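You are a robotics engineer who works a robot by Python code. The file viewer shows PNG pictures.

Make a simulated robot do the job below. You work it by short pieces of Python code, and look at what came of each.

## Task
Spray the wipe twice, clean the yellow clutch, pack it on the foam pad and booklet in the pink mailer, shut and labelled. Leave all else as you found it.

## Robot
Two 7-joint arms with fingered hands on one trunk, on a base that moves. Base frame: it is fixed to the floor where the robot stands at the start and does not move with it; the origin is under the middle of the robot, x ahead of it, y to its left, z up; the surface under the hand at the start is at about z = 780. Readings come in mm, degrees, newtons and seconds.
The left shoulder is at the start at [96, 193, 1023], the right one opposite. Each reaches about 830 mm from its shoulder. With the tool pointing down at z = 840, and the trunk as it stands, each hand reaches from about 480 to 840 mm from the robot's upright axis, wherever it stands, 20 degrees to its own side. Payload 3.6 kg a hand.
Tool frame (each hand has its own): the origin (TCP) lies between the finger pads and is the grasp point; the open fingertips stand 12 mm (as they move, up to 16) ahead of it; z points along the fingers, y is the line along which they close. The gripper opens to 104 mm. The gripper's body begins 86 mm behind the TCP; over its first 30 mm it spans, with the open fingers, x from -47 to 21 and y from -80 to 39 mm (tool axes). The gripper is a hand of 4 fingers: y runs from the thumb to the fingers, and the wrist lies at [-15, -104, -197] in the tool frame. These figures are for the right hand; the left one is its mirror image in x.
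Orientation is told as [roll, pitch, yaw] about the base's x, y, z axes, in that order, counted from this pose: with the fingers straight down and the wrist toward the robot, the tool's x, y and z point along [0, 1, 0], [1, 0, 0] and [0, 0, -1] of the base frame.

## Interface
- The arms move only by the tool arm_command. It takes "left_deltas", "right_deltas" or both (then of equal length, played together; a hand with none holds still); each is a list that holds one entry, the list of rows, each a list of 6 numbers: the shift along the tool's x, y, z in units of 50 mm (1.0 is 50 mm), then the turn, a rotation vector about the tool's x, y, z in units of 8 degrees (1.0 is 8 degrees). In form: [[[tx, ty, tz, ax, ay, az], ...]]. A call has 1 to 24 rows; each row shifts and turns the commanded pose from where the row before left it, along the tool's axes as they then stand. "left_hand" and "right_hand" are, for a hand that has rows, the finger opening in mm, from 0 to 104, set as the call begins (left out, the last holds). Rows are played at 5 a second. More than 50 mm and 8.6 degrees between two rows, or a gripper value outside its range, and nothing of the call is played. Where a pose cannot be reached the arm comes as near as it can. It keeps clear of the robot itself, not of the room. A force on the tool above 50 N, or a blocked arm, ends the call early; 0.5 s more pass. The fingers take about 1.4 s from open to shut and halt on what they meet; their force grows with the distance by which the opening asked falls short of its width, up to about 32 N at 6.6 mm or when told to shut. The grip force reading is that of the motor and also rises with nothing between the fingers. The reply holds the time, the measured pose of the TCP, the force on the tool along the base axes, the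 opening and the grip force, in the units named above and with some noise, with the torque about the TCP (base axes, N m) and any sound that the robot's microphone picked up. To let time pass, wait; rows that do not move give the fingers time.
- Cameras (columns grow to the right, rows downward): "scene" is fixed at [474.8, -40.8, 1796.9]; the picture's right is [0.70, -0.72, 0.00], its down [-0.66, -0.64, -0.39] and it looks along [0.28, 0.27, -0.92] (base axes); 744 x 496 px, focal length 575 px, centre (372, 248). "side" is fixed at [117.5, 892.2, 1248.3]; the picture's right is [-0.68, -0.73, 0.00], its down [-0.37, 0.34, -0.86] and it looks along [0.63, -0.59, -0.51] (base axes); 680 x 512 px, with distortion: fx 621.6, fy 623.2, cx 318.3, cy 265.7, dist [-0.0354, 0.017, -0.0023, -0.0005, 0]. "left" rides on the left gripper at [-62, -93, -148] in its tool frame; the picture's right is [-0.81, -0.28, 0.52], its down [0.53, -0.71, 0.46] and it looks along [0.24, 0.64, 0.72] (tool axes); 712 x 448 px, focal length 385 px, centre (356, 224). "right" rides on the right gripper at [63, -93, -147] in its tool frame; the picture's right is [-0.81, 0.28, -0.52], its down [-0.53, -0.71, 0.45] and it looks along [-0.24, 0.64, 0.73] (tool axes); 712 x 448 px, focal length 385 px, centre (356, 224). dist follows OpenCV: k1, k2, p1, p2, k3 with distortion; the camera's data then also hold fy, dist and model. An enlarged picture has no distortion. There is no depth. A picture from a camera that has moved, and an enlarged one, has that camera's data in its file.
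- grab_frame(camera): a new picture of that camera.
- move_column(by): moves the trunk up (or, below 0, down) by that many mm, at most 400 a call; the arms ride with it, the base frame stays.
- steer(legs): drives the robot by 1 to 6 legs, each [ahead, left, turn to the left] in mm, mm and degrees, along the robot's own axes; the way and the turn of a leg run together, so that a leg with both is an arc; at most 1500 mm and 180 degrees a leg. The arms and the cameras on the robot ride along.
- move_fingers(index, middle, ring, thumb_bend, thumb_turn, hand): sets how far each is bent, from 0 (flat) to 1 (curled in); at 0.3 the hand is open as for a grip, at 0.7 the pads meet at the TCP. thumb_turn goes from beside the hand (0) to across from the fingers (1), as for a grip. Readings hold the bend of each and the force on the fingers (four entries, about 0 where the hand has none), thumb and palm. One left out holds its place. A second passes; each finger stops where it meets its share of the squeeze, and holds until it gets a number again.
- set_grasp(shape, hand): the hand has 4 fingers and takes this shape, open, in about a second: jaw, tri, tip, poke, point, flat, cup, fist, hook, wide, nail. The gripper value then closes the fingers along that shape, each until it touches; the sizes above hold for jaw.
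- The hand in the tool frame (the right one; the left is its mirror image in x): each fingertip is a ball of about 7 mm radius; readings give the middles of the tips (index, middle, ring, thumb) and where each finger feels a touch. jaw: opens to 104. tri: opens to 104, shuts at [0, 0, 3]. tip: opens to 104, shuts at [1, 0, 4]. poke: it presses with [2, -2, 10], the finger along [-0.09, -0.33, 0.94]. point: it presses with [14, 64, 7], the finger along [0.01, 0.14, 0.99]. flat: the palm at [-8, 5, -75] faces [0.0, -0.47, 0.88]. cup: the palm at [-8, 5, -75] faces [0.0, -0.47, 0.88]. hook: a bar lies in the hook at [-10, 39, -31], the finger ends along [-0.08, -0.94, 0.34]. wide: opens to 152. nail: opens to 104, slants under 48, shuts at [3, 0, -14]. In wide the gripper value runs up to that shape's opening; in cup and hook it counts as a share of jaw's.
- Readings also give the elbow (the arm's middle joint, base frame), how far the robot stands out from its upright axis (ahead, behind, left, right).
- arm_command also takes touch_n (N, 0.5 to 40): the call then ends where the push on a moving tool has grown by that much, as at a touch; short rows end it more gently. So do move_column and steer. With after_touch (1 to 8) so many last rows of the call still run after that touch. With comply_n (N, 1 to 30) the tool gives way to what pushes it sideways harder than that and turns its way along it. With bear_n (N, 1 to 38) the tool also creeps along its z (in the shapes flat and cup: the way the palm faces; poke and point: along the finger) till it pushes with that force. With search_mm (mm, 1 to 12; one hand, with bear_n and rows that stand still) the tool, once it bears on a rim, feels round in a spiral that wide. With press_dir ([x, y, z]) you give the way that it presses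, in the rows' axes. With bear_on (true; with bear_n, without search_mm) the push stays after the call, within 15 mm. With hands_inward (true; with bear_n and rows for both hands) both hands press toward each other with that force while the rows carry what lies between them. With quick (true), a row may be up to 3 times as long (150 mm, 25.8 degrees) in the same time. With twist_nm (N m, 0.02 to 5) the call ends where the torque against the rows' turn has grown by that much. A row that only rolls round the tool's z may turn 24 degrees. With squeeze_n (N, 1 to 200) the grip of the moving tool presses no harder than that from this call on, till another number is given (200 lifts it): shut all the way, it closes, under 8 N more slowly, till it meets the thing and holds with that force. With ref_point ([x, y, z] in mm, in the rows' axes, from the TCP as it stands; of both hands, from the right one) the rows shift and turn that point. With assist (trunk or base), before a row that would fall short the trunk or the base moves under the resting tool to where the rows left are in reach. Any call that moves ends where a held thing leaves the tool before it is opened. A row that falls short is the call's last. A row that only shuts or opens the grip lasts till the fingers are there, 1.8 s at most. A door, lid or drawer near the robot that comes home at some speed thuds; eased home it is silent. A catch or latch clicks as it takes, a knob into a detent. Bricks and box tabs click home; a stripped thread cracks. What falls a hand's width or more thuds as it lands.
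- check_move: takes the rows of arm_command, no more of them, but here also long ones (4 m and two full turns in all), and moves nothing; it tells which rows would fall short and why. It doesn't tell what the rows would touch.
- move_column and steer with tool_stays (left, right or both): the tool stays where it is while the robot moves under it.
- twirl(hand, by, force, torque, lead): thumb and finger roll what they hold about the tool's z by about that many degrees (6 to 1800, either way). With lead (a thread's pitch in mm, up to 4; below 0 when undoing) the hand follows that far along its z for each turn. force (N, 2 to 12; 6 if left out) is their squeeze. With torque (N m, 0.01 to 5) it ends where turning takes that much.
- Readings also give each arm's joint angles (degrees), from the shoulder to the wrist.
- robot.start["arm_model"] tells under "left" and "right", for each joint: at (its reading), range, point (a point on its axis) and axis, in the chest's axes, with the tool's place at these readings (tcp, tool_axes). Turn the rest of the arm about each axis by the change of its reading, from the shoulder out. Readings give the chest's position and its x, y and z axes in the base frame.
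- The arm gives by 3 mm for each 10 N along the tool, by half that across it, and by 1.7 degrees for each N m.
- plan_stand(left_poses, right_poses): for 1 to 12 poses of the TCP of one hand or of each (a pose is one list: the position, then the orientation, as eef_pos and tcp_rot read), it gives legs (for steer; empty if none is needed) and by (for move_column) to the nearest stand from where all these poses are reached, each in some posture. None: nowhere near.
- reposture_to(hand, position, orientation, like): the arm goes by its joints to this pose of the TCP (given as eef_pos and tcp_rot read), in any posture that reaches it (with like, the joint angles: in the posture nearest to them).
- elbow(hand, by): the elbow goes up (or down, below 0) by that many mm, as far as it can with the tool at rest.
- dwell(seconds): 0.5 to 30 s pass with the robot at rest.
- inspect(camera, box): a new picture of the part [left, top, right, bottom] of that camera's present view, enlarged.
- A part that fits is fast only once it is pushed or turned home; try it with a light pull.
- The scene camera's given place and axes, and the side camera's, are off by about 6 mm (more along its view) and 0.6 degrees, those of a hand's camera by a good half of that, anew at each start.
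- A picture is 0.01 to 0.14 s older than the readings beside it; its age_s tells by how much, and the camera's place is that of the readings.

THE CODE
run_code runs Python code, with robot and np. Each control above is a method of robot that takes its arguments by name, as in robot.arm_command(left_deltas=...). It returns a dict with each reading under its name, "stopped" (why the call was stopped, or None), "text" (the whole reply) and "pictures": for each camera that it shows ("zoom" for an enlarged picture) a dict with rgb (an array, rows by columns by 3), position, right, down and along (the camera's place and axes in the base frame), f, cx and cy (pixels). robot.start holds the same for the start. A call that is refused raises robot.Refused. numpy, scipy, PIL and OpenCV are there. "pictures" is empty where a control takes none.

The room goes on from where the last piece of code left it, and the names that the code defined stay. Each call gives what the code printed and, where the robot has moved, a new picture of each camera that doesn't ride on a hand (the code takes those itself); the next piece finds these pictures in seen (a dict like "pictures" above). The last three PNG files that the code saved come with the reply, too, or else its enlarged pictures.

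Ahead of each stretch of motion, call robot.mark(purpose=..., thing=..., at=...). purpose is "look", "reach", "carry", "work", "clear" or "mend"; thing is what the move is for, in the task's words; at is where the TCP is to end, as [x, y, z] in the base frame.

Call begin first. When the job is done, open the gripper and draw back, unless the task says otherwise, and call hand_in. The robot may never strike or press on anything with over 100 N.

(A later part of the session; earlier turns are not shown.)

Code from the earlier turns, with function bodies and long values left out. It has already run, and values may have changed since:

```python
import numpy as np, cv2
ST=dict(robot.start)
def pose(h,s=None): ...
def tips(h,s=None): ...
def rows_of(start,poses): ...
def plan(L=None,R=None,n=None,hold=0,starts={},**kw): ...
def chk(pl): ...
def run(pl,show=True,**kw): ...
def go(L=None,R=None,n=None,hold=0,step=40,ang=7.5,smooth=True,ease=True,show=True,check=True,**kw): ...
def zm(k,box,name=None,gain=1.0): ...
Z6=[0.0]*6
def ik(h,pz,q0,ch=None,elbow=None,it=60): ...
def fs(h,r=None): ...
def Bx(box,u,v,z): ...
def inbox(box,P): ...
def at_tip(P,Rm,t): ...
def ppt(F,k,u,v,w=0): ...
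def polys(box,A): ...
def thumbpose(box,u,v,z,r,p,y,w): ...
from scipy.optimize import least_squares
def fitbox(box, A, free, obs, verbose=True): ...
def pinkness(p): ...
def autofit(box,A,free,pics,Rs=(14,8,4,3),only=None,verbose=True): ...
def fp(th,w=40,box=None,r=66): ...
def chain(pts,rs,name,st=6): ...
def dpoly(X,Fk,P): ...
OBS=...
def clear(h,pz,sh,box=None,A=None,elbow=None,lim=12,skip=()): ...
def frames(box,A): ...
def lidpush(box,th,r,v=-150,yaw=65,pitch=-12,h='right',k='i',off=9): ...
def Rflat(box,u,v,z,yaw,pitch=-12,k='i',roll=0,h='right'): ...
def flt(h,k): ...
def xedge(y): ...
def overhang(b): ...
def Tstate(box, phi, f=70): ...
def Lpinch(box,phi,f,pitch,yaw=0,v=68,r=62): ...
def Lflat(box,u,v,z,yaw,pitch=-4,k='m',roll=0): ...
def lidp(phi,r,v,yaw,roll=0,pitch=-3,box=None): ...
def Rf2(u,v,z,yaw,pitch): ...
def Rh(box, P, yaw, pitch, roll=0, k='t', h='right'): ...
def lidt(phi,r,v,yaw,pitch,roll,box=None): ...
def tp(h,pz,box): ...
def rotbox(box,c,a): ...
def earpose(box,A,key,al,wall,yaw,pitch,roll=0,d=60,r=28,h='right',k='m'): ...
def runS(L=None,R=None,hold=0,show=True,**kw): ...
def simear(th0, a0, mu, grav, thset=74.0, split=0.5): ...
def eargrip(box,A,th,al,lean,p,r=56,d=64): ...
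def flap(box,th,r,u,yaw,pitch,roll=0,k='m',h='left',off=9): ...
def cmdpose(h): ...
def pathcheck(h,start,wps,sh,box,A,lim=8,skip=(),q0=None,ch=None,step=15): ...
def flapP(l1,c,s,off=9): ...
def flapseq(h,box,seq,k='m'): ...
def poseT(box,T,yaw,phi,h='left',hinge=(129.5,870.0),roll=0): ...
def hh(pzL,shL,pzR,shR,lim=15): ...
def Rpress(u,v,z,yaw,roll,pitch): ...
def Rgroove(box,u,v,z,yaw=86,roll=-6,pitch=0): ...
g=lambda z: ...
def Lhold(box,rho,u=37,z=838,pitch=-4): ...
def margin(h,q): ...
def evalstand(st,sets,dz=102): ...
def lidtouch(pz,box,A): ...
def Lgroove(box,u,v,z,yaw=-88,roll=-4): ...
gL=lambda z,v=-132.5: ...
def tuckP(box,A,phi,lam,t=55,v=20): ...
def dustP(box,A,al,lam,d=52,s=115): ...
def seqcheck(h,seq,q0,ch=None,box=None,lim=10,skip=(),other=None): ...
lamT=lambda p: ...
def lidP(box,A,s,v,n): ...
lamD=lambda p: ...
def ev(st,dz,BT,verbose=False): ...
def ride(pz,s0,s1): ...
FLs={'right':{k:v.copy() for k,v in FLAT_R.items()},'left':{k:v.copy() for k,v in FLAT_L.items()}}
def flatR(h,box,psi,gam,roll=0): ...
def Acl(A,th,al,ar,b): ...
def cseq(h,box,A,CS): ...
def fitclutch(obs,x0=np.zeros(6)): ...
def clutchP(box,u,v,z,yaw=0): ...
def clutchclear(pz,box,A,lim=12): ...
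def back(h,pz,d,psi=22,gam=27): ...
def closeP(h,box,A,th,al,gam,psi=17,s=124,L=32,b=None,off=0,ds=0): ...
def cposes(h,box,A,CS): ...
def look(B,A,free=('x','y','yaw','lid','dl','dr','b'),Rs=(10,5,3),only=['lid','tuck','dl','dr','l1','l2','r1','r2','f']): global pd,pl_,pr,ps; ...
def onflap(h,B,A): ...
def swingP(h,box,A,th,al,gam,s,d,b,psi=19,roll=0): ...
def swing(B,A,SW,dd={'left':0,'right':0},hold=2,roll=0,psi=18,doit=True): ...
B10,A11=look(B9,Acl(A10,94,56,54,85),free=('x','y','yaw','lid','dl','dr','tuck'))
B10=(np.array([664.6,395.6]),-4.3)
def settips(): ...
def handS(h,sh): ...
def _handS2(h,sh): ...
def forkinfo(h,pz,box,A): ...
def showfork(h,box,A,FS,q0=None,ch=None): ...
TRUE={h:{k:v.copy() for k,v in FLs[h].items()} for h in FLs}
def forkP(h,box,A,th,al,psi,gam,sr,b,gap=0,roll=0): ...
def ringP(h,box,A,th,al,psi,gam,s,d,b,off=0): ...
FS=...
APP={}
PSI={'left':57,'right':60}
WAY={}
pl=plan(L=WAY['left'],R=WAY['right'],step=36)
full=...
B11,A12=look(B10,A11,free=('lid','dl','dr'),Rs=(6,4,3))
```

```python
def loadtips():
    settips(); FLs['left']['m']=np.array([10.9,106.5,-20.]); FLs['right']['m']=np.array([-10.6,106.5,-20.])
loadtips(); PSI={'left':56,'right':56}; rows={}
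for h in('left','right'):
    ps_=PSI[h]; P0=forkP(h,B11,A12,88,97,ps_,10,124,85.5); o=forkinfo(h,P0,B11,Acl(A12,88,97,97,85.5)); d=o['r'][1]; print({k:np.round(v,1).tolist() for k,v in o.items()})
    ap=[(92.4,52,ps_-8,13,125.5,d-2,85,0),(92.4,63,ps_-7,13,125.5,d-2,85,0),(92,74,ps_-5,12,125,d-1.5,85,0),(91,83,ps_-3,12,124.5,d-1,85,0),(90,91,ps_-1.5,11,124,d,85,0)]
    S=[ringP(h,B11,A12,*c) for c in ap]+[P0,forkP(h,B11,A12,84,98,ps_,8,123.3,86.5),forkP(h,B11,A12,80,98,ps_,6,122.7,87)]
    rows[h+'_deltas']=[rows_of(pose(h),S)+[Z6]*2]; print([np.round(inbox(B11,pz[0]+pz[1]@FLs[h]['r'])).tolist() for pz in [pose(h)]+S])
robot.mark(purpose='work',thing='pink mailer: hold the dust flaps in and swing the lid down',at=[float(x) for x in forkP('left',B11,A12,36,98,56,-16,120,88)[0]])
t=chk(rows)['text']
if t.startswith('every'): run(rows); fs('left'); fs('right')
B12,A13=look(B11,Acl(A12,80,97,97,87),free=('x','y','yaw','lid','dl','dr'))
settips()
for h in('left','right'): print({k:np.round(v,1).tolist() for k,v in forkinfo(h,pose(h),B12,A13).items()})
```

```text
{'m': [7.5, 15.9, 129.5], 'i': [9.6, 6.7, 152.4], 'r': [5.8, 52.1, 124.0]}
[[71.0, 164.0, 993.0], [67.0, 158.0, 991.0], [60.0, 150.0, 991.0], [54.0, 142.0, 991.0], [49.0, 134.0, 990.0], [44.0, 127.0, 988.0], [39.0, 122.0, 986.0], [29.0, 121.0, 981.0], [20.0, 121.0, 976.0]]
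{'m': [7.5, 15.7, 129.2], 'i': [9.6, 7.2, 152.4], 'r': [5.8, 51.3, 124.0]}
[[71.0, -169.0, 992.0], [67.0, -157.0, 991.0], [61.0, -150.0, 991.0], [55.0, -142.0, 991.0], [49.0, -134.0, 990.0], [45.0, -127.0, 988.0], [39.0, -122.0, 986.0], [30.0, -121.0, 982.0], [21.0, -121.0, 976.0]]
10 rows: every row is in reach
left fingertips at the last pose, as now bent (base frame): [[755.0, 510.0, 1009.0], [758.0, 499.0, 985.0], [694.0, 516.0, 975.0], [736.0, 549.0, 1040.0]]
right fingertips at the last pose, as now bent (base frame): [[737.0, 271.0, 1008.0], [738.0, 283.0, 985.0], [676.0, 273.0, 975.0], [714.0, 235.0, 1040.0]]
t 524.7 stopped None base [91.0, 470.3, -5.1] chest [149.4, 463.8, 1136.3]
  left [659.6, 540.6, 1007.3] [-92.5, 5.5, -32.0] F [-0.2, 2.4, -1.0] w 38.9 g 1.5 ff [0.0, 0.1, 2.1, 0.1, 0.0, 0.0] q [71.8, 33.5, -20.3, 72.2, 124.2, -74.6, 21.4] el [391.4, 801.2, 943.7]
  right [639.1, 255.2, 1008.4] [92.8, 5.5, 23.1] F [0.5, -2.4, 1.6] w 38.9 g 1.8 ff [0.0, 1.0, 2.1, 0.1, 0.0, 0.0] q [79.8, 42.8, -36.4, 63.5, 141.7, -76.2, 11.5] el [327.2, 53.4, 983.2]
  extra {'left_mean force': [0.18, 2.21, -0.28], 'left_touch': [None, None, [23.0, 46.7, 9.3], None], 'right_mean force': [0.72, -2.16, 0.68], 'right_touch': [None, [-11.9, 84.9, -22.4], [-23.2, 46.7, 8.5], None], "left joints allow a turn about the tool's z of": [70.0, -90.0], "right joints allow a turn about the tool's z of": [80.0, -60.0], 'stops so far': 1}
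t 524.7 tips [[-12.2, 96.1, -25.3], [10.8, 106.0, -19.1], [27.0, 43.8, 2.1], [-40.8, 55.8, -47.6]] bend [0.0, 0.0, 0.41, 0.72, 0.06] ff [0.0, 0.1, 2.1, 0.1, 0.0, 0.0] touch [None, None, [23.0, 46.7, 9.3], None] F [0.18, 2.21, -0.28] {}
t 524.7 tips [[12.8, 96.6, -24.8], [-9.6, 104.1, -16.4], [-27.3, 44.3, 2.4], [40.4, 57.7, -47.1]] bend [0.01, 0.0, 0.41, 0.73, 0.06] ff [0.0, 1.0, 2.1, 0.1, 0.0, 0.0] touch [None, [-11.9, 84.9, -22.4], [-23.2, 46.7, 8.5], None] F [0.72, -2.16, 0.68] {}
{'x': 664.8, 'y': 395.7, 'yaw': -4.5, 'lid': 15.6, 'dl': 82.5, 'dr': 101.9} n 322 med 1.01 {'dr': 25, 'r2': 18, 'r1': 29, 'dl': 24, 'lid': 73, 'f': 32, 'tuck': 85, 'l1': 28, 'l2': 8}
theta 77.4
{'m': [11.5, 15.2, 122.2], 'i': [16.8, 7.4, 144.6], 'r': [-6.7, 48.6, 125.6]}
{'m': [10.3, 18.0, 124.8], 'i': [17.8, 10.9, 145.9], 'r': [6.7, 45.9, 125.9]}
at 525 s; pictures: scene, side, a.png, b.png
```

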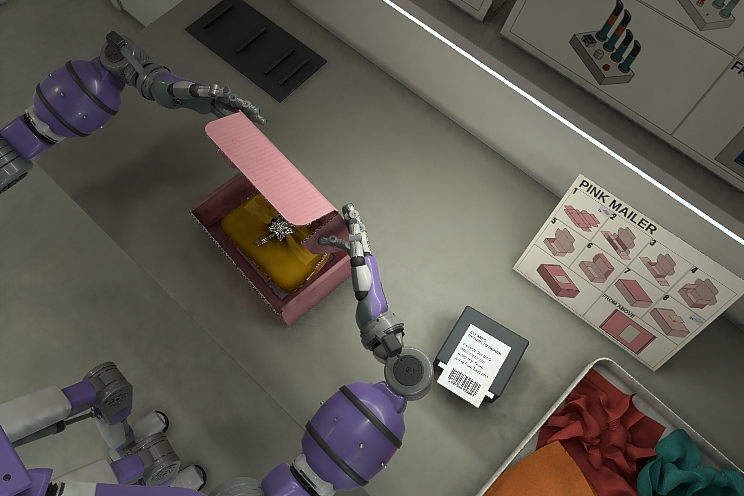

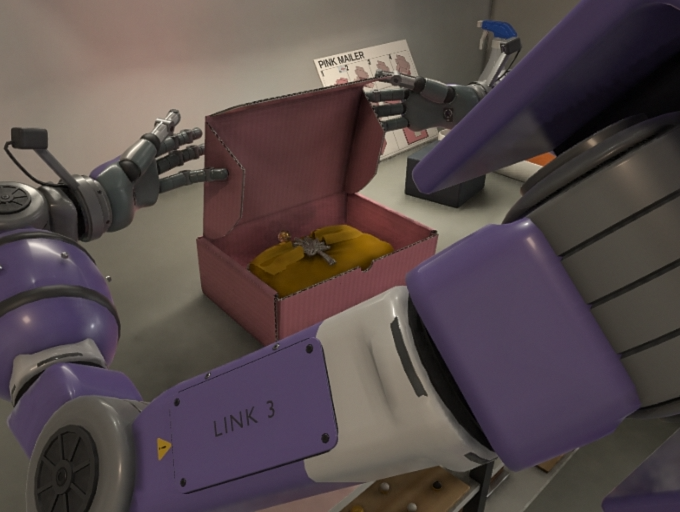

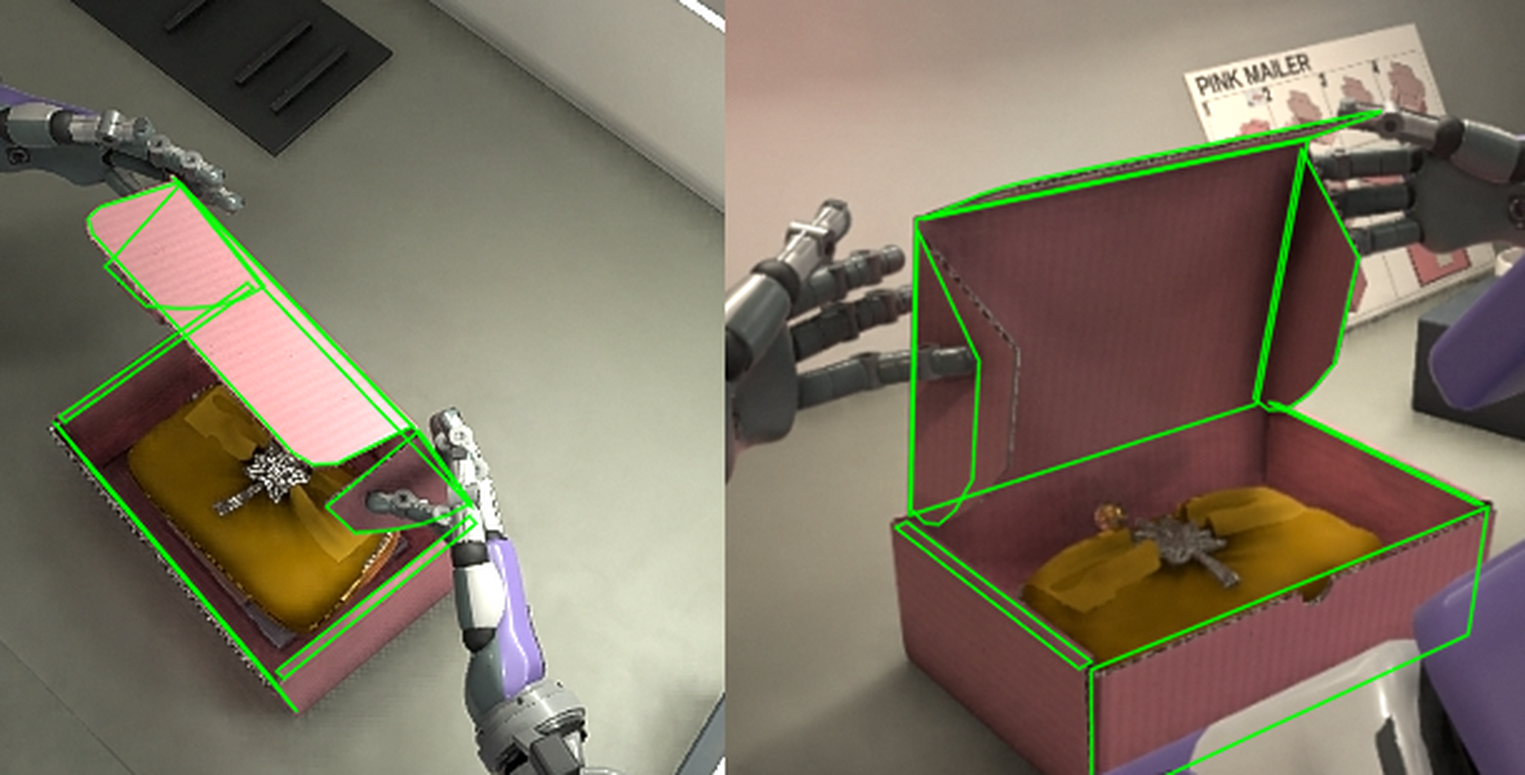

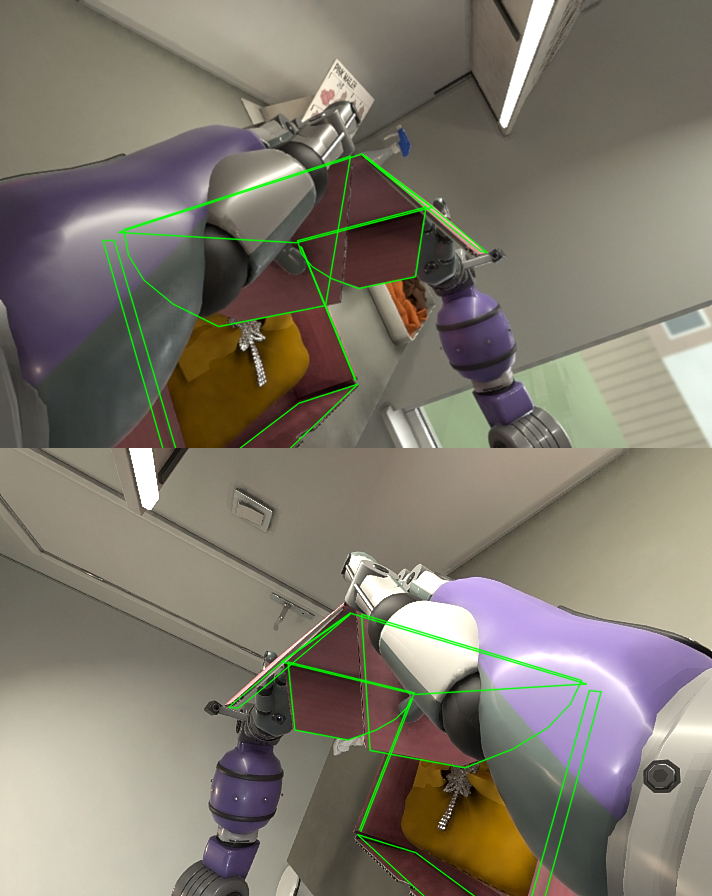

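```python
loadtips()
def forkrun(B,A,FS,gaps={'left':-1.5,'right':1},hold=2,**kw):
    rows={}
    for h in('left','right'):
        S=[forkP(h,B,A,c[0],c[1],PSI[h],*c[2:],gap=gaps[h]) for c in FS]
        rows[h+'_deltas']=[rows_of(cmdpose(h),S)+[Z6]*hold]; print(h,[np.round(inbox(B,pz[0]+pz[1]@FLs[h]['r'])).tolist() for pz in [pose(h)]+S],clear(h,S[-1],'K',B,Acl(A,FS[-1][0],FS[-1][1],FS[-1][1],FS[-1][4]),lim=12))
    t=robot.check_move(**rows)['text']
    if not t.startswith('every'): print(t); return
    run(rows,**kw); fs('left'); fs('right')
forkrun(B11,A12,[(76,98,4,122.4,87),(71,98,1.5,122,87.5),(66,98,-1,121.5,88),(61,98,-3.5,121,88),(57,98,-5.5,120.5,88)])
B12,A13=look(B11,Acl(A12,56,100,100,87),free=('x','y','yaw','lid','b'))
settips()
for h in('left','right'): print({k:np.round(v,1).tolist() for k,v in forkinfo(h,pose(h),B12,A13).items()})
zD=zm('side',[180,90,450,290],'c.png',1.6)
```

```text
left [[19.0, 122.0, 976.0], [10.0, 121.0, 970.0], [1.0, 121.0, 962.0], [-7.0, 121.0, 953.0], [-14.0, 121.0, 944.0], [-19.0, 121.0, 936.0]] ['lid:i 6', 'lid:m -2', 'dl:i 7', 'dl:m -0', 'dl:r -1']
right [[20.0, -120.0, 977.0], [13.0, -121.0, 970.0], [3.0, -121.0, 963.0], [-5.0, -121.0, 954.0], [-12.0, -121.0, 945.0], [-17.0, -121.0, 938.0]] ['lid:i 9', 'lid:m 1', 'dr:i 10', 'dr:m 2', 'dr:r -1']
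t 527.2 stopped None base [91.0, 470.4, -5.1] chest [149.2, 463.8, 1136.9]
  left [617.6, 543.1, 960.5] [-87.3, -4.9, -32.2] F [0.6, 1.7, 0.7] w 38.9 g 1.0 ff [0.2, 1.0, 1.1, 0.0, 0.0, 0.0] q [60.1, 34.2, -16.3, 79.9, 125.6, -72.8, 6.2] el [348.0, 811.9, 913.7]
  right [597.1, 254.9, 959.8] [87.4, -5.3, 23.7] F [0.3, -2.1, 2.0] w 38.9 g 1.8 ff [0.1, 1.8, 1.0, 0.0, 0.0, 0.0] q [68.0, 44.2, -30.6, 69.8, 142.7, -75.8, -4.9] el [295.0, 50.8, 956.5]
  extra {'left_mean force': [0.57, 1.64, 0.1], 'left_touch': [None, [12.2, 94.9, -25.2], [25.3, 39.3, 9.9], None], 'right_mean force': [1.34, -2.49, 2.13], 'right_touch': [None, [-11.3, 92.9, -23.6], [-21.9, 38.4, 9.4], None], "left joints allow a turn about the tool's z of": [70.0, -120.0], "right joints allow a turn about the tool's z of": [110.0, -50.0], 'stops so far': 1}
t 527.2 tips [[-12.2, 96.1, -25.3], [9.6, 106.7, -19.2], [21.6, 38.1, 2.4], [-40.8, 55.8, -47.6]] bend [0.0, 0.0, 0.46, 0.72, 0.06] ff [0.2, 1.0, 1.1, 0.0, 0.0, 0.0] touch [None, [12.2, 94.9, -25.2], [25.3, 39.3, 9.9], None] F [0.57, 1.64, 0.1] {}
t 527.2 tips [[12.8, 96.6, -24.8], [-9.6, 106.9, -20.0], [-26.8, 37.7, 1.4], [40.4, 57.7, -47.1]] bend [0.01, 0.0, 0.47, 0.73, 0.06] ff [0.1, 1.8, 1.0, 0.0, 0.0, 0.0] touch [None, [-11.3, 92.9, -23.6], [-21.9, 38.4, 9.4], None] F [1.34, -2.49, 2.13] {}
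{'x': 662.6, 'y': 396.7, 'yaw': -4.5, 'lid': 28.0, 'b': 90.8} n 286 med 1.06 {'r2': 9, 'dr': 9, 'r1': 32, 'dl': 25, 'lid': 56, 'f': 63, 'tuck': 58, 'l1': 25, 'l2': 9}
theta 61.2
{'m': [4.6, 14.7, 106.1], 'i': [10.8, 6.5, 127.4], 'r': [10.4, 57.3, 120.8]}
{'m': [7.9, 12.0, 104.6], 'i': [13.6, 4.8, 126.7], 'r': [15.0, 57.0, 114.7]}
at 527 s; pictures: scene, side, a.png, b.png, c.png
```

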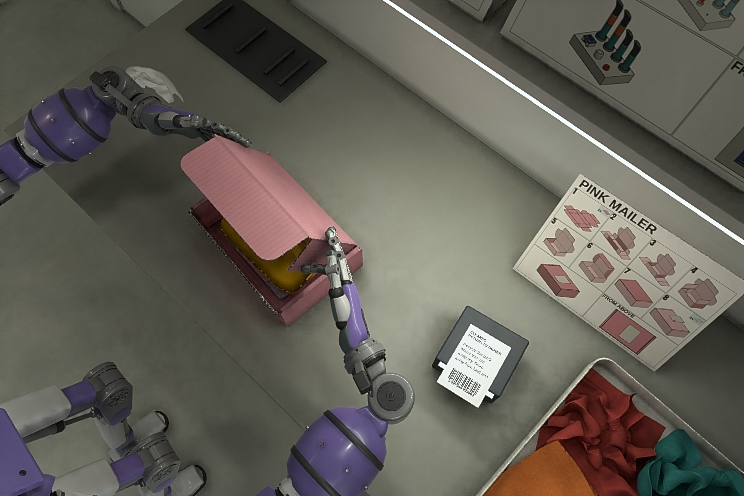

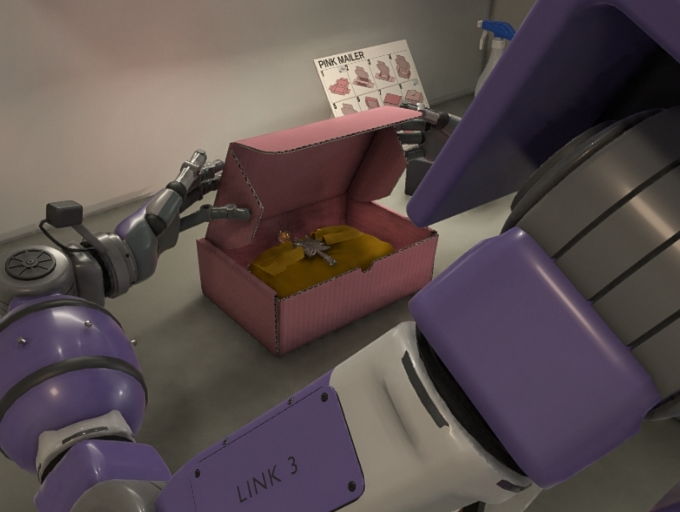

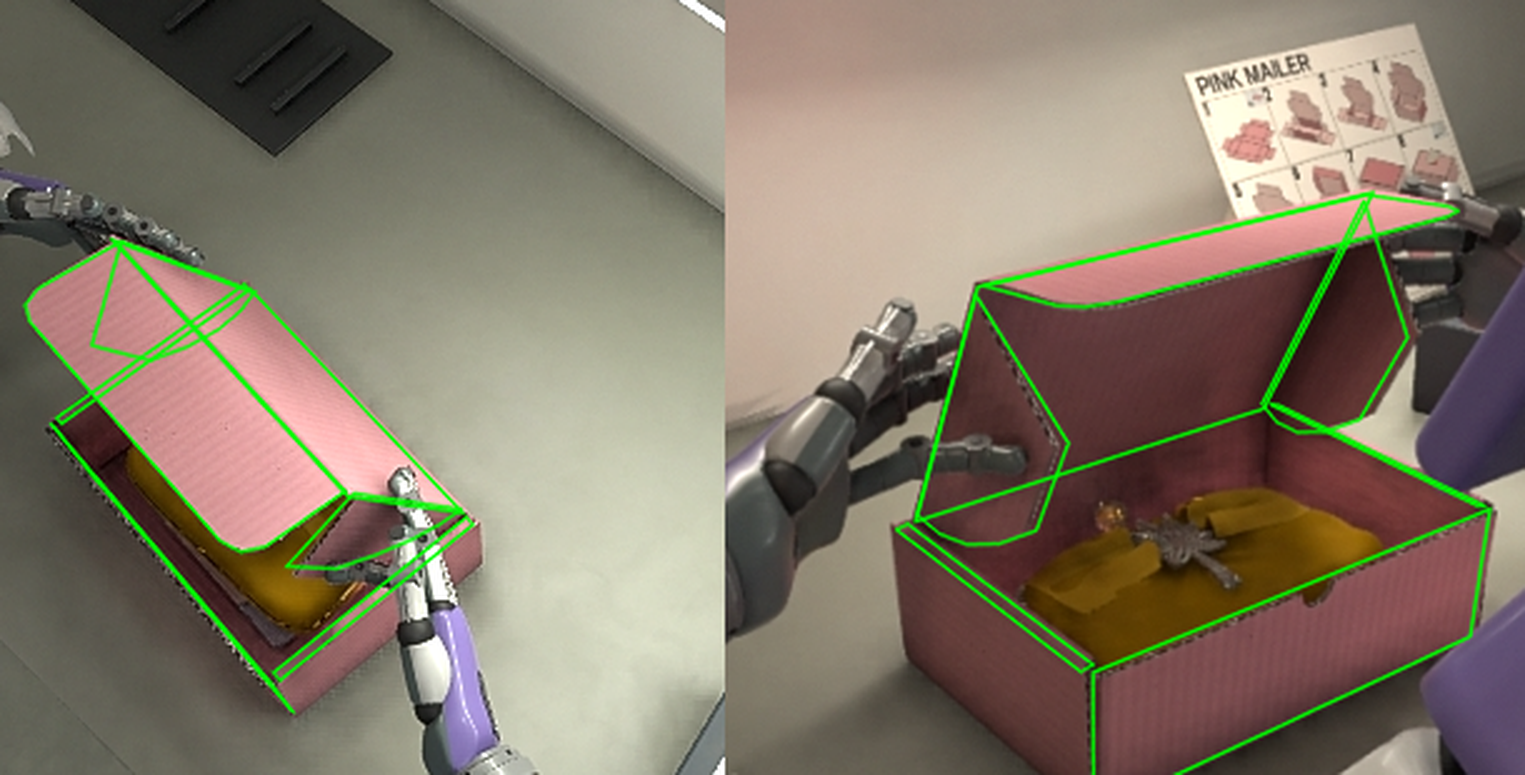

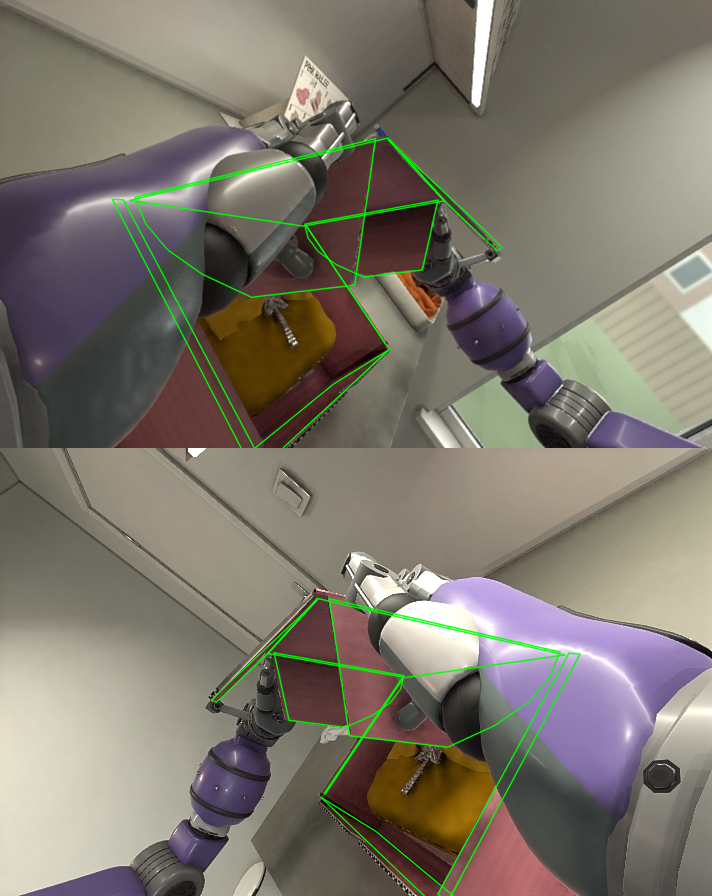

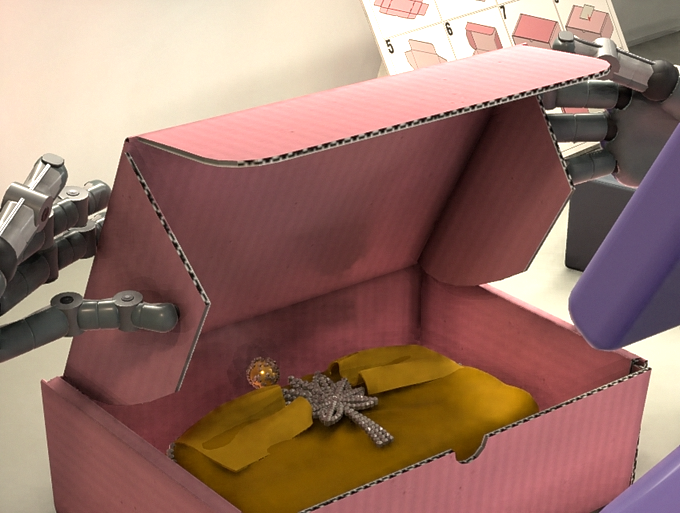

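```python
loadtips(); B12=(np.array([663.3,396.2]),-4.4)
def forkrun(B,A,FS,gaps={'left':-1.5,'right':1},ds={'left':0,'right':0},hold=2,doit=True,**kw):
    rows={}
    for h in('left','right'):
        S=[forkP(h,B,A,c[0],c[1],PSI[h],c[2],c[3]+ds[h],c[4],gap=gaps[h]) for c in FS]; A_=Acl(A,FS[-1][0],FS[-1][1],FS[-1][1],FS[-1][4])
        rows[h+'_deltas']=[rows_of(cmdpose(h),S)+[Z6]*hold]; print(h,[np.round(inbox(B,pz[0]+pz[1]@FLs[h]['r'])).tolist() for pz in [pose(h)]+S],clear(h,S[-1],'K',B,A_,lim=14),{k:np.round(v,1).tolist() for k,v in forkinfo(h,S[-1],B,A_).items()})
    t=robot.check_move(**rows)['text']
    if not t.startswith('every'): print(t); return
    if doit: run(rows,**kw); fs('left'); fs('right')
forkrun(B12,A13,[(59,96,-6,119,90),(55,96.5,-7.5,119,90),(50,96.5,-9.5,119,90),(46,96.5,-11,119,90)],gaps={'left':-2.5,'right':-1},ds={'left':1,'right':-3})
B13,A14=look(B12,Acl(A13,46,97,97,90),free=('x','y','yaw','lid'))
settips()
for h in('left','right'): print({k:np.round(v,1).tolist() for k,v in forkinfo(h,pose(h),B13,A14).items()})
zD=zm('side',[180,110,450,310],'c.png',1.6)
```

```text
left [[-22.0, 123.0, 942.0], [-22.0, 122.0, 938.0], [-26.0, 122.0, 931.0], [-30.0, 122.0, 921.0], [-33.0, 122.0, 913.0]] ['lid:i 7', 'lid:m -3', 'dl:i 8', 'dl:m -1', 'dl:r -1'] {'m': [5.0, 14.7, 93.7], 'i': [14.6, 8.7, 115.0], 'r': [5.8, 53.6, 120.0]}
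right [[-20.0, -127.0, 937.0], [-20.0, -122.0, 934.0], [-24.0, -122.0, 927.0], [-28.0, -122.0, 918.0], [-31.0, -122.0, 910.0]] ['lid:i 8', 'lid:m -1', 'dr:i 9', 'dr:m -0', 'dr:r -1'] {'m': [6.5, 16.6, 94.7], 'i': [16.1, 11.4, 116.3], 'r': [5.8, 54.5, 116.0]}
t 529.0 stopped None base [91.0, 470.3, -5.1] chest [149.1, 463.7, 1136.1]
  left [604.4, 543.2, 928.7] [-84.8, -9.9, -32.5] F [0.6, 1.5, 1.7] w 38.9 g 2.3 ff [0.0, 1.6, 1.8, 0.0, 0.0, 0.0] q [56.4, 32.4, -14.4, 78.7, 125.3, -74.3, -3.2] el [335.4, 802.4, 895.1]
  right [586.2, 259.2, 930.0] [84.3, -10.0, 23.9] F [0.6, -2.5, 1.7] w 38.9 g 2.9 ff [0.0, 3.1, 2.1, 0.1, 0.1, 0.0] q [64.6, 43.7, -30.3, 69.9, 143.0, -75.5, -13.6] el [287.4, 54.7, 945.9]
  extra {'left_mean force': [0.09, 1.67, 1.21], 'left_touch': [None, [11.7, 96.5, -25.3], [31.7, 52.8, 4.7], None], 'right_mean force': [-0.41, -2.93, 2.45], 'right_touch': [None, [-11.8, 91.2, -27.0], [-24.1, 54.1, 5.1], None], "left joints allow a turn about the tool's z of": [60.0, -130.0], "right joints allow a turn about the tool's z of": [130.0, -50.0], 'stops so far': 1}
t 529.0 tips [[-12.2, 96.1, -25.3], [8.8, 107.3, -20.7], [34.2, 49.3, -3.2], [-40.8, 55.8, -47.6]] bend [0.0, 0.0, 0.38, 0.72, 0.06] ff [0.0, 1.6, 1.8, 0.0, 0.0, 0.0] touch [None, [11.7, 96.5, -25.3], [31.7, 52.8, 4.7], None] F [0.09, 1.67, 1.21] {}
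t 529.0 tips [[12.8, 96.6, -24.8], [-8.3, 107.7, -20.8], [-29.1, 51.2, -1.9], [40.4, 57.7, -47.1]] bend [0.01, 0.0, 0.37, 0.73, 0.06] ff [0.0, 3.1, 2.1, 0.1, 0.1, 0.0] touch [None, [-11.8, 91.2, -27.0], [-24.1, 54.1, 5.1], None] F [-0.41, -2.93, 2.45] {}
{'x': 661.6, 'y': 396.5, 'yaw': -3.8, 'lid': 40.2} n 279 med 1.06 {'r2': 9, 'dr': 12, 'r1': 27, 'dl': 25, 'lid': 81, 'f': 67, 'tuck': 34, 'l1': 21, 'l2': 3}
theta 49.8
{'m': [3.1, 14.1, 93.8], 'i': [9.8, 6.8, 114.4], 'r': [6.1, 54.1, 97.9]}
{'m': [5.6, 14.0, 94.8], 'i': [11.8, 7.5, 115.8], 'r': [4.0, 49.2, 102.3]}
at 531 s; pictures: scene, side, a.png, b.png, c.png
```

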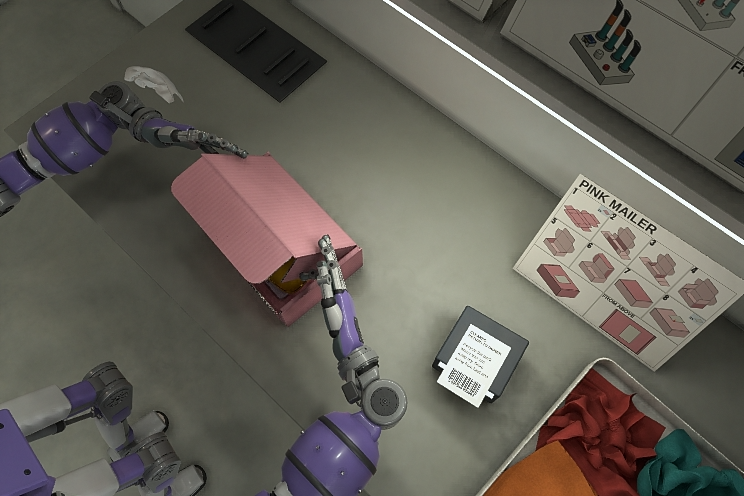

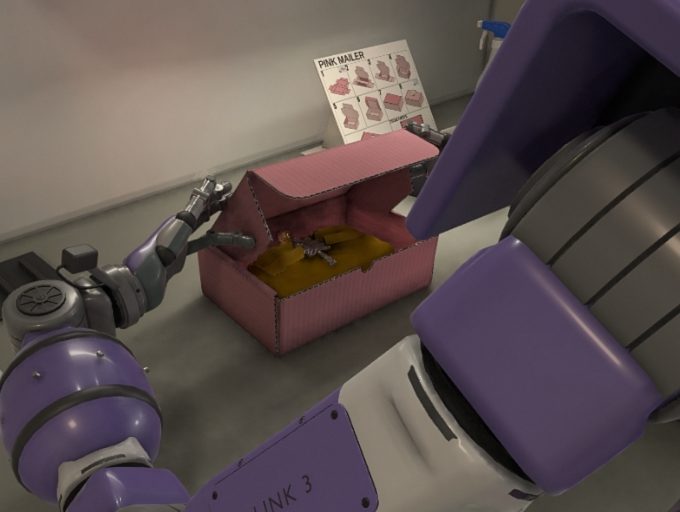

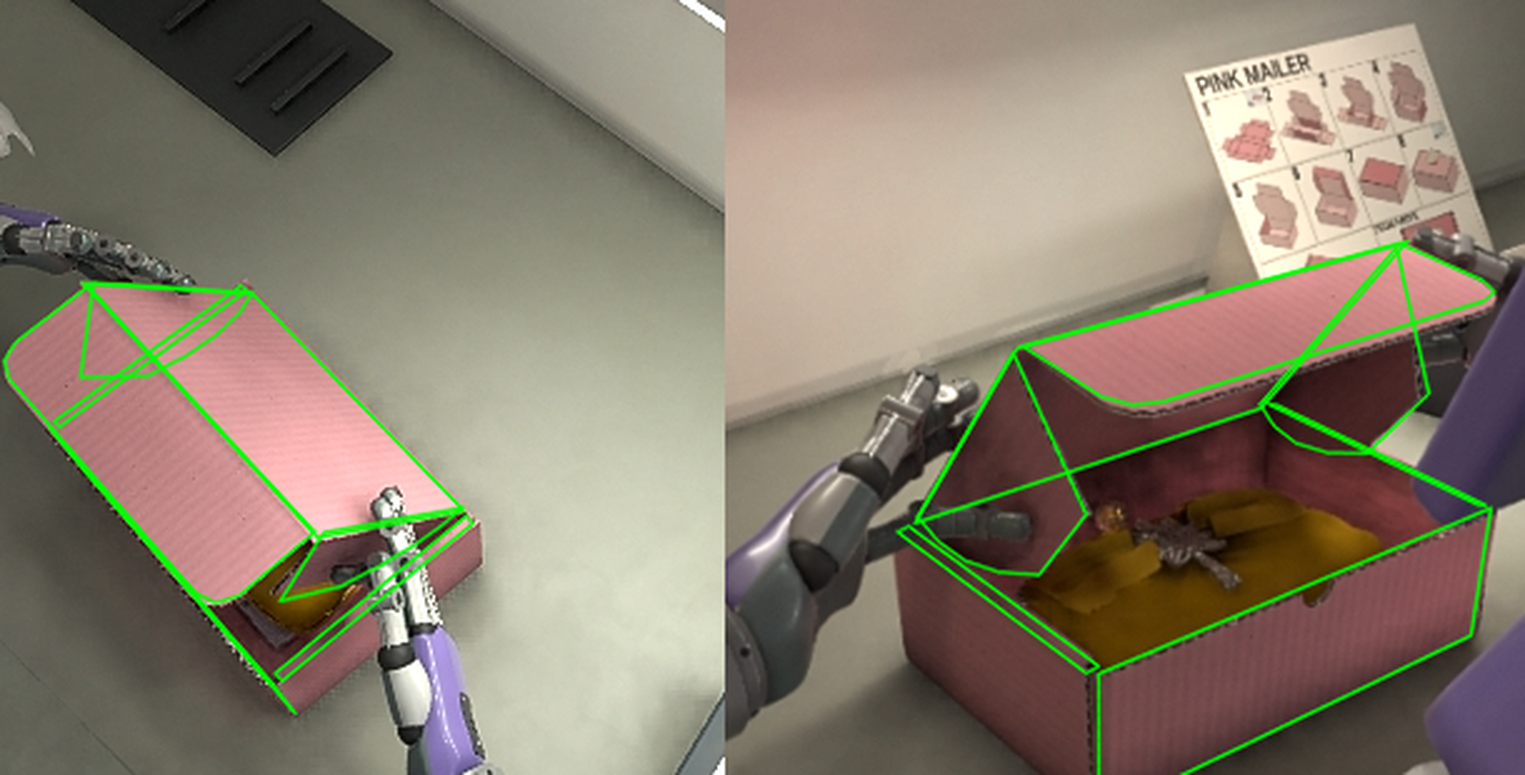

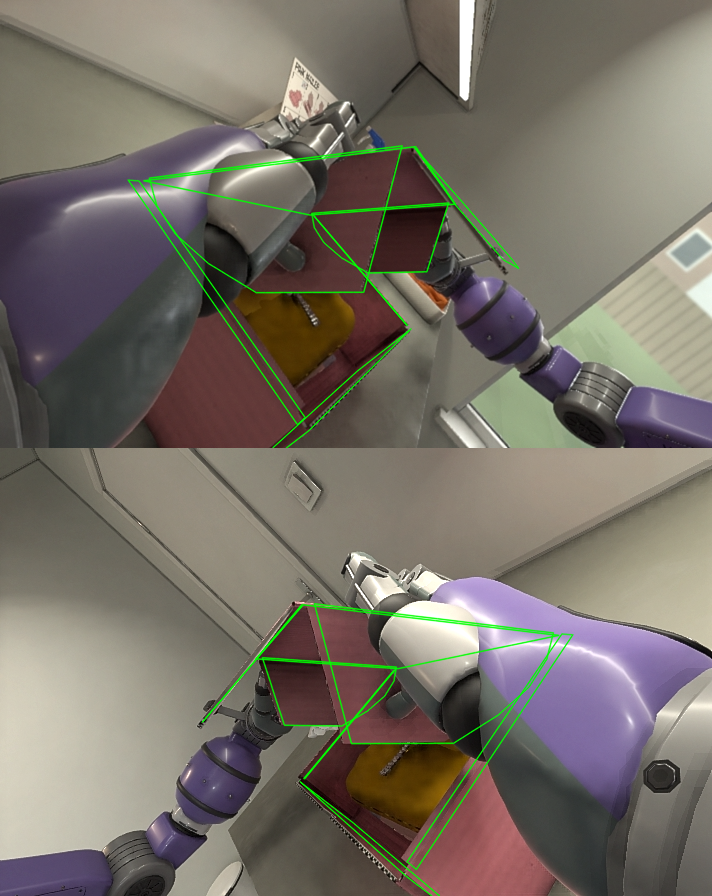

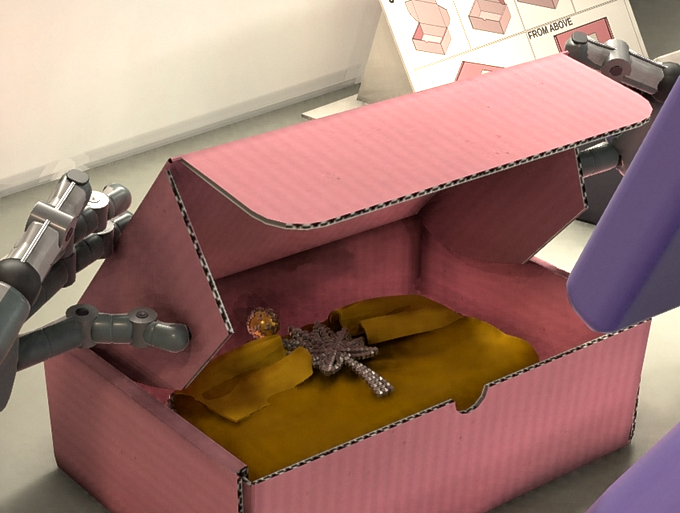

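```python
settips(); B13=(np.array([662.3,396.3]),-4.1)
def edgeP(h,box,A,th,psi,gam,s0,ov,b,gap=0,roll=0):
    A_={**A,'b':b,'lid':180-th-b}; Rm,f,m=flatR(h,box,psi,gam,roll); sg=1 if h=='left' else -1
    x0=ppt(frames(box,A_),'lid',172+s0,sg*(121-ov),-10)-Rm@FLs[h]['m']
    def res(x):
        o=forkinfo(h,(x,Rm),box,A_); return [o['m'][0]-7.5-gap,o['m'][1]-ov,o['m'][2]-s0]
    return (least_squares(res,x0).x,Rm)
for h in('left','right'): print({k:np.round(v,1).tolist() for k,v in forkinfo(h,pose(h),B13,A14).items()})
ES=[(47,56,-10,94,15),(44,56.5,-8,94,15),(41,57,-4,94,15),(38.5,60,2,94,15.5),(36,64,8,95,16),(34,68,13,96,17),(33,70,15,96,17)]
GAP={'left':-3.5,'right':-2}; EP={}
for h in('left','right'):
    EP[h]=[edgeP(h,B13,A14,c[0],c[1],c[2],c[3],c[4],90,GAP[h]) for c in ES]; q=np.array(ST[h+'_joint angles'],float)
    for c,pz in zip(ES,EP[h]):
        A_=Acl(A14,c[0],90,90,90); o=forkinfo(h,pz,B13,A_); q,e,a,pts=ik(h,pz,q,it=60)
        print(c,'ring',np.round(inbox(B13,pz[0]+pz[1]@FLs[h]['r'])),np.round(o['r']),'q',np.round(q),round(e+a),'el',np.round(pts[3]),[x for x in clear(h,pz,'K',B13,A_,pts[3],lim=14) if not x.startswith(('lid','dl','dr'))])
rows={h+'_deltas':[rows_of(cmdpose(h),EP[h])+[Z6]*2] for h in EP}; t=chk(rows)['text']
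```

```text
{'m': [2.2, 13.3, 94.6], 'i': [8.9, 6.1, 115.3], 'r': [6.3, 55.2, 98.8]}
{'m': [5.5, 14.3, 94.9], 'i': [11.7, 7.7, 115.8], 'r': [3.9, 49.3, 102.3]}
(47, 56, -10, 94, 15) ring [-19. 121. 903.] [ -1.  53. 102.] q [ 56.  33. -15.  79. 125. -74.  -2.] 0 el [335. 804. 897.] []
(44, 56.5, -8, 94, 15) ring [-24. 122. 901.] [ -1.  52. 107.] q [ 56.  33. -15.  80. 126. -74.   0.] 0 el [333. 807. 897.] []
(41, 57, -4, 94, 15) ring [-30. 122. 901.] [ -1.  50. 114.] q [ 56.  34. -16.  81. 126. -74.   4.] 0 el [331. 812. 899.] []
(38.5, 60, 2, 94, 15.5) ring [-35. 124. 904.] [  1.  46. 122.] q [ 58.  35. -18.  79. 127. -77.  10.] 0 el [341. 814. 908.] []
(36, 64, 8, 95, 16) ring [-40. 126. 907.] [  4.  41. 130.] q [ 62.  35. -20.  75. 129. -82.  15.] 0 el [354. 812. 916.] []
(34, 68, 13, 96, 17) ring [-44. 129. 910.] [  6.  36. 135.] q [ 66.  34. -22.  69. 131. -87.  18.] 0 el [369. 806. 924.] []
(33, 70, 15, 96, 17) ring [-45. 130. 911.] [  8.  34. 137.] q [ 67.  34. -23.  66. 131. -90.  19.] 0 el [376. 802. 928.] []
(47, 56, -10, 94, 15) ring [ -18. -120.  908.] [ -3.  49. 105.] q [ 65.  44. -31.  70. 143. -76. -12.] 0 el [283.  53. 943.] []
(44, 56.5, -8, 94, 15) ring [ -23. -120.  907.] [ -2.  47. 110.] q [ 64.  44. -31.  71. 144. -76. -11.] 0 el [280.  51. 944.] []
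(41, 57, -4, 94, 15) ring [ -28. -120.  907.] [ -2.  45. 117.] q [ 64.  45. -32.  72. 144. -75.  -6.] 0 el [277.  47. 947.] []
(38.5, 60, 2, 94, 15.5) ring [ -33. -122.  910.] [ -0.  41. 124.] q [ 67.  45. -34.  69. 144. -79.  -1.] 0 el [287.  47. 955.] []
(36, 64, 8, 95, 16) ring [ -38. -125.  913.] [  2.  36. 131.] q [ 72.  44. -37.  64. 145. -85.   5.] 0 el [301.  51. 962.] []
(34, 68, 13, 96, 17) ring [ -41. -127.  916.] [  4.  30. 137.] q [ 75.  42. -39.  58. 145. -91.   9.] 0 el [318.  59. 967.] []
(33, 70, 15, 96, 17) ring [ -43. -129.  916.] [  6.  28. 139.] q [ 77.  41. -40.  54. 145. -95.  10.] 0 el [328.  65. 970.] []
9 rows: every row is in reach
left fingertips at the last pose, as now bent (base frame): [[686.0, 510.0, 941.0], [684.0, 499.0, 919.0], [621.0, 535.0, 917.0], [681.0, 554.0, 972.0]]
right fingertips at the last pose, as now bent (base frame): [[667.0, 281.0, 944.0], [670.0, 291.0, 923.0], [601.0, 266.0, 915.0], [658.0, 238.0, 975.0]]
at 531 s; pictures: scene, side
```

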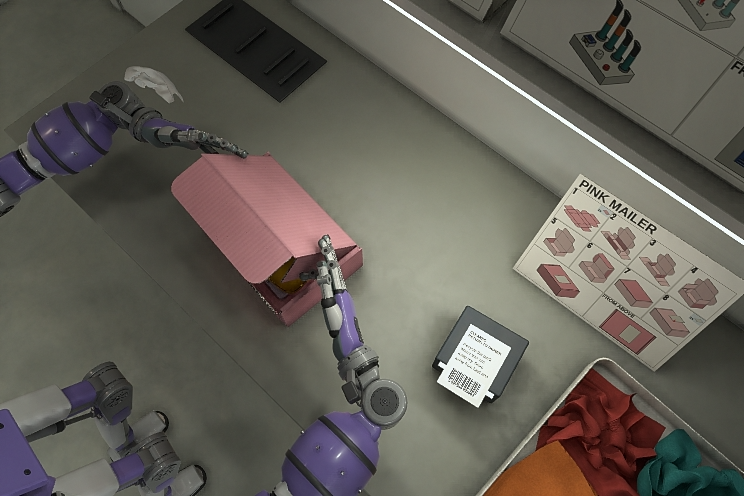

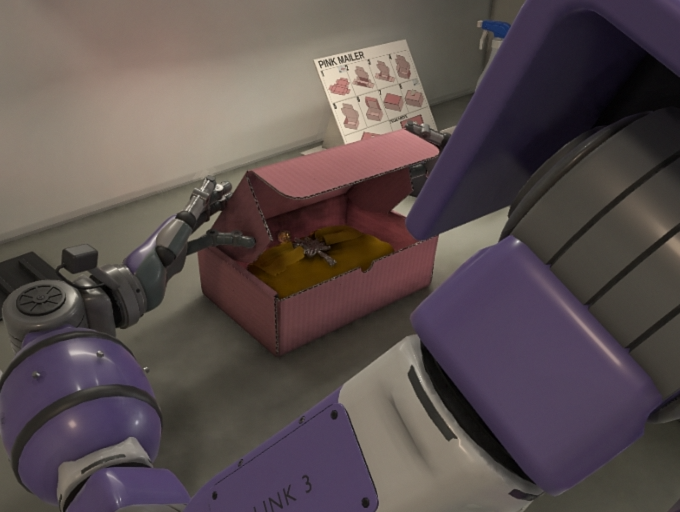

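```python
run(rows); fs('left'); fs('right')
B14,A15=look(B13,Acl(A14,34,89,89,90),free=('x','y','yaw','lid','tuck'))
settips()
for h in('left','right'): print({k:np.round(v,1).tolist() for k,v in forkinfo(h,pose(h),B14,A15).items()})
zD=zm('side',[180,140,450,340],'c.png',1.6)
```

```text
t 533.4 stopped None base [91.0, 470.4, -5.1] chest [149.4, 463.9, 1136.1]
  left [602.5, 564.0, 952.6] [-100.1, 10.8, -46.8] F [0.8, 1.4, 1.3] w 38.9 g 1.4 ff [0.0, 2.2, 0.0, 0.1, 0.0, 0.1] q [67.1, 33.4, -22.1, 66.0, 130.8, -89.9, 18.7] el [376.9, 801.5, 927.6]
  right [576.4, 242.5, 955.0] [100.0, 10.7, 38.2] F [2.0, -1.0, 2.1] w 38.9 g 0.7 ff [0.0, 1.8, 0.1, 0.0, 0.0, 0.0] q [75.9, 40.9, -38.3, 55.8, 144.6, -94.1, 9.9] el [325.4, 64.6, 966.5]
  extra {'left_mean force': [1.16, 2.26, 1.04], 'left_touch': [None, [14.0, 96.0, -29.7], None, None], 'right_mean force': [1.14, -1.88, 1.61], 'right_touch': [None, [-14.9, 91.7, -29.6], None, None], "left joints allow a turn about the tool's z of": [60.0, -80.0], "right joints allow a turn about the tool's z of": [70.0, -50.0], 'stops so far': 1}
t 533.4 tips [[-12.2, 96.1, -25.3], [8.4, 107.0, -21.3], [24.7, 39.1, 0.9], [-40.8, 55.8, -47.6]] bend [0.0, 0.0, 0.45, 0.72, 0.06] ff [0.0, 2.2, 0.0, 0.1, 0.0, 0.1] touch [None, [14.0, 96.0, -29.7], None, None] F [1.16, 2.26, 1.04] {}
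t 533.4 tips [[12.8, 96.6, -24.8], [-8.9, 107.9, -20.5], [-28.0, 40.2, 1.2], [40.4, 57.7, -47.1]] bend [0.01, 0.0, 0.44, 0.73, 0.06] ff [0.0, 1.8, 0.1, 0.0, 0.0, 0.0] touch [None, [-14.9, 91.7, -29.6], None, None] F [1.14, -1.88, 1.61] {}
{'x': 653.5, 'y': 398.8, 'yaw': -4.7, 'lid': 54.0, 'tuck': 55.5} n 286 med 0.9 {'r2': 4, 'dr': 11, 'r1': 24, 'dl': 20, 'lid': 78, 'f': 49, 'tuck': 69, 'l1': 26, 'l2': 5}
theta 36.0
{'m': [4.7, 16.1, 87.8], 'i': [22.6, 8.1, 98.9], 'r': [10.8, 31.6, 140.1]}
{'m': [6.3, 16.9, 89.2], 'i': [25.2, 8.6, 100.7], 'r': [11.2, 32.4, 139.7]}
at 533 s; pictures: scene, side, a.png, b.png, c.png
```

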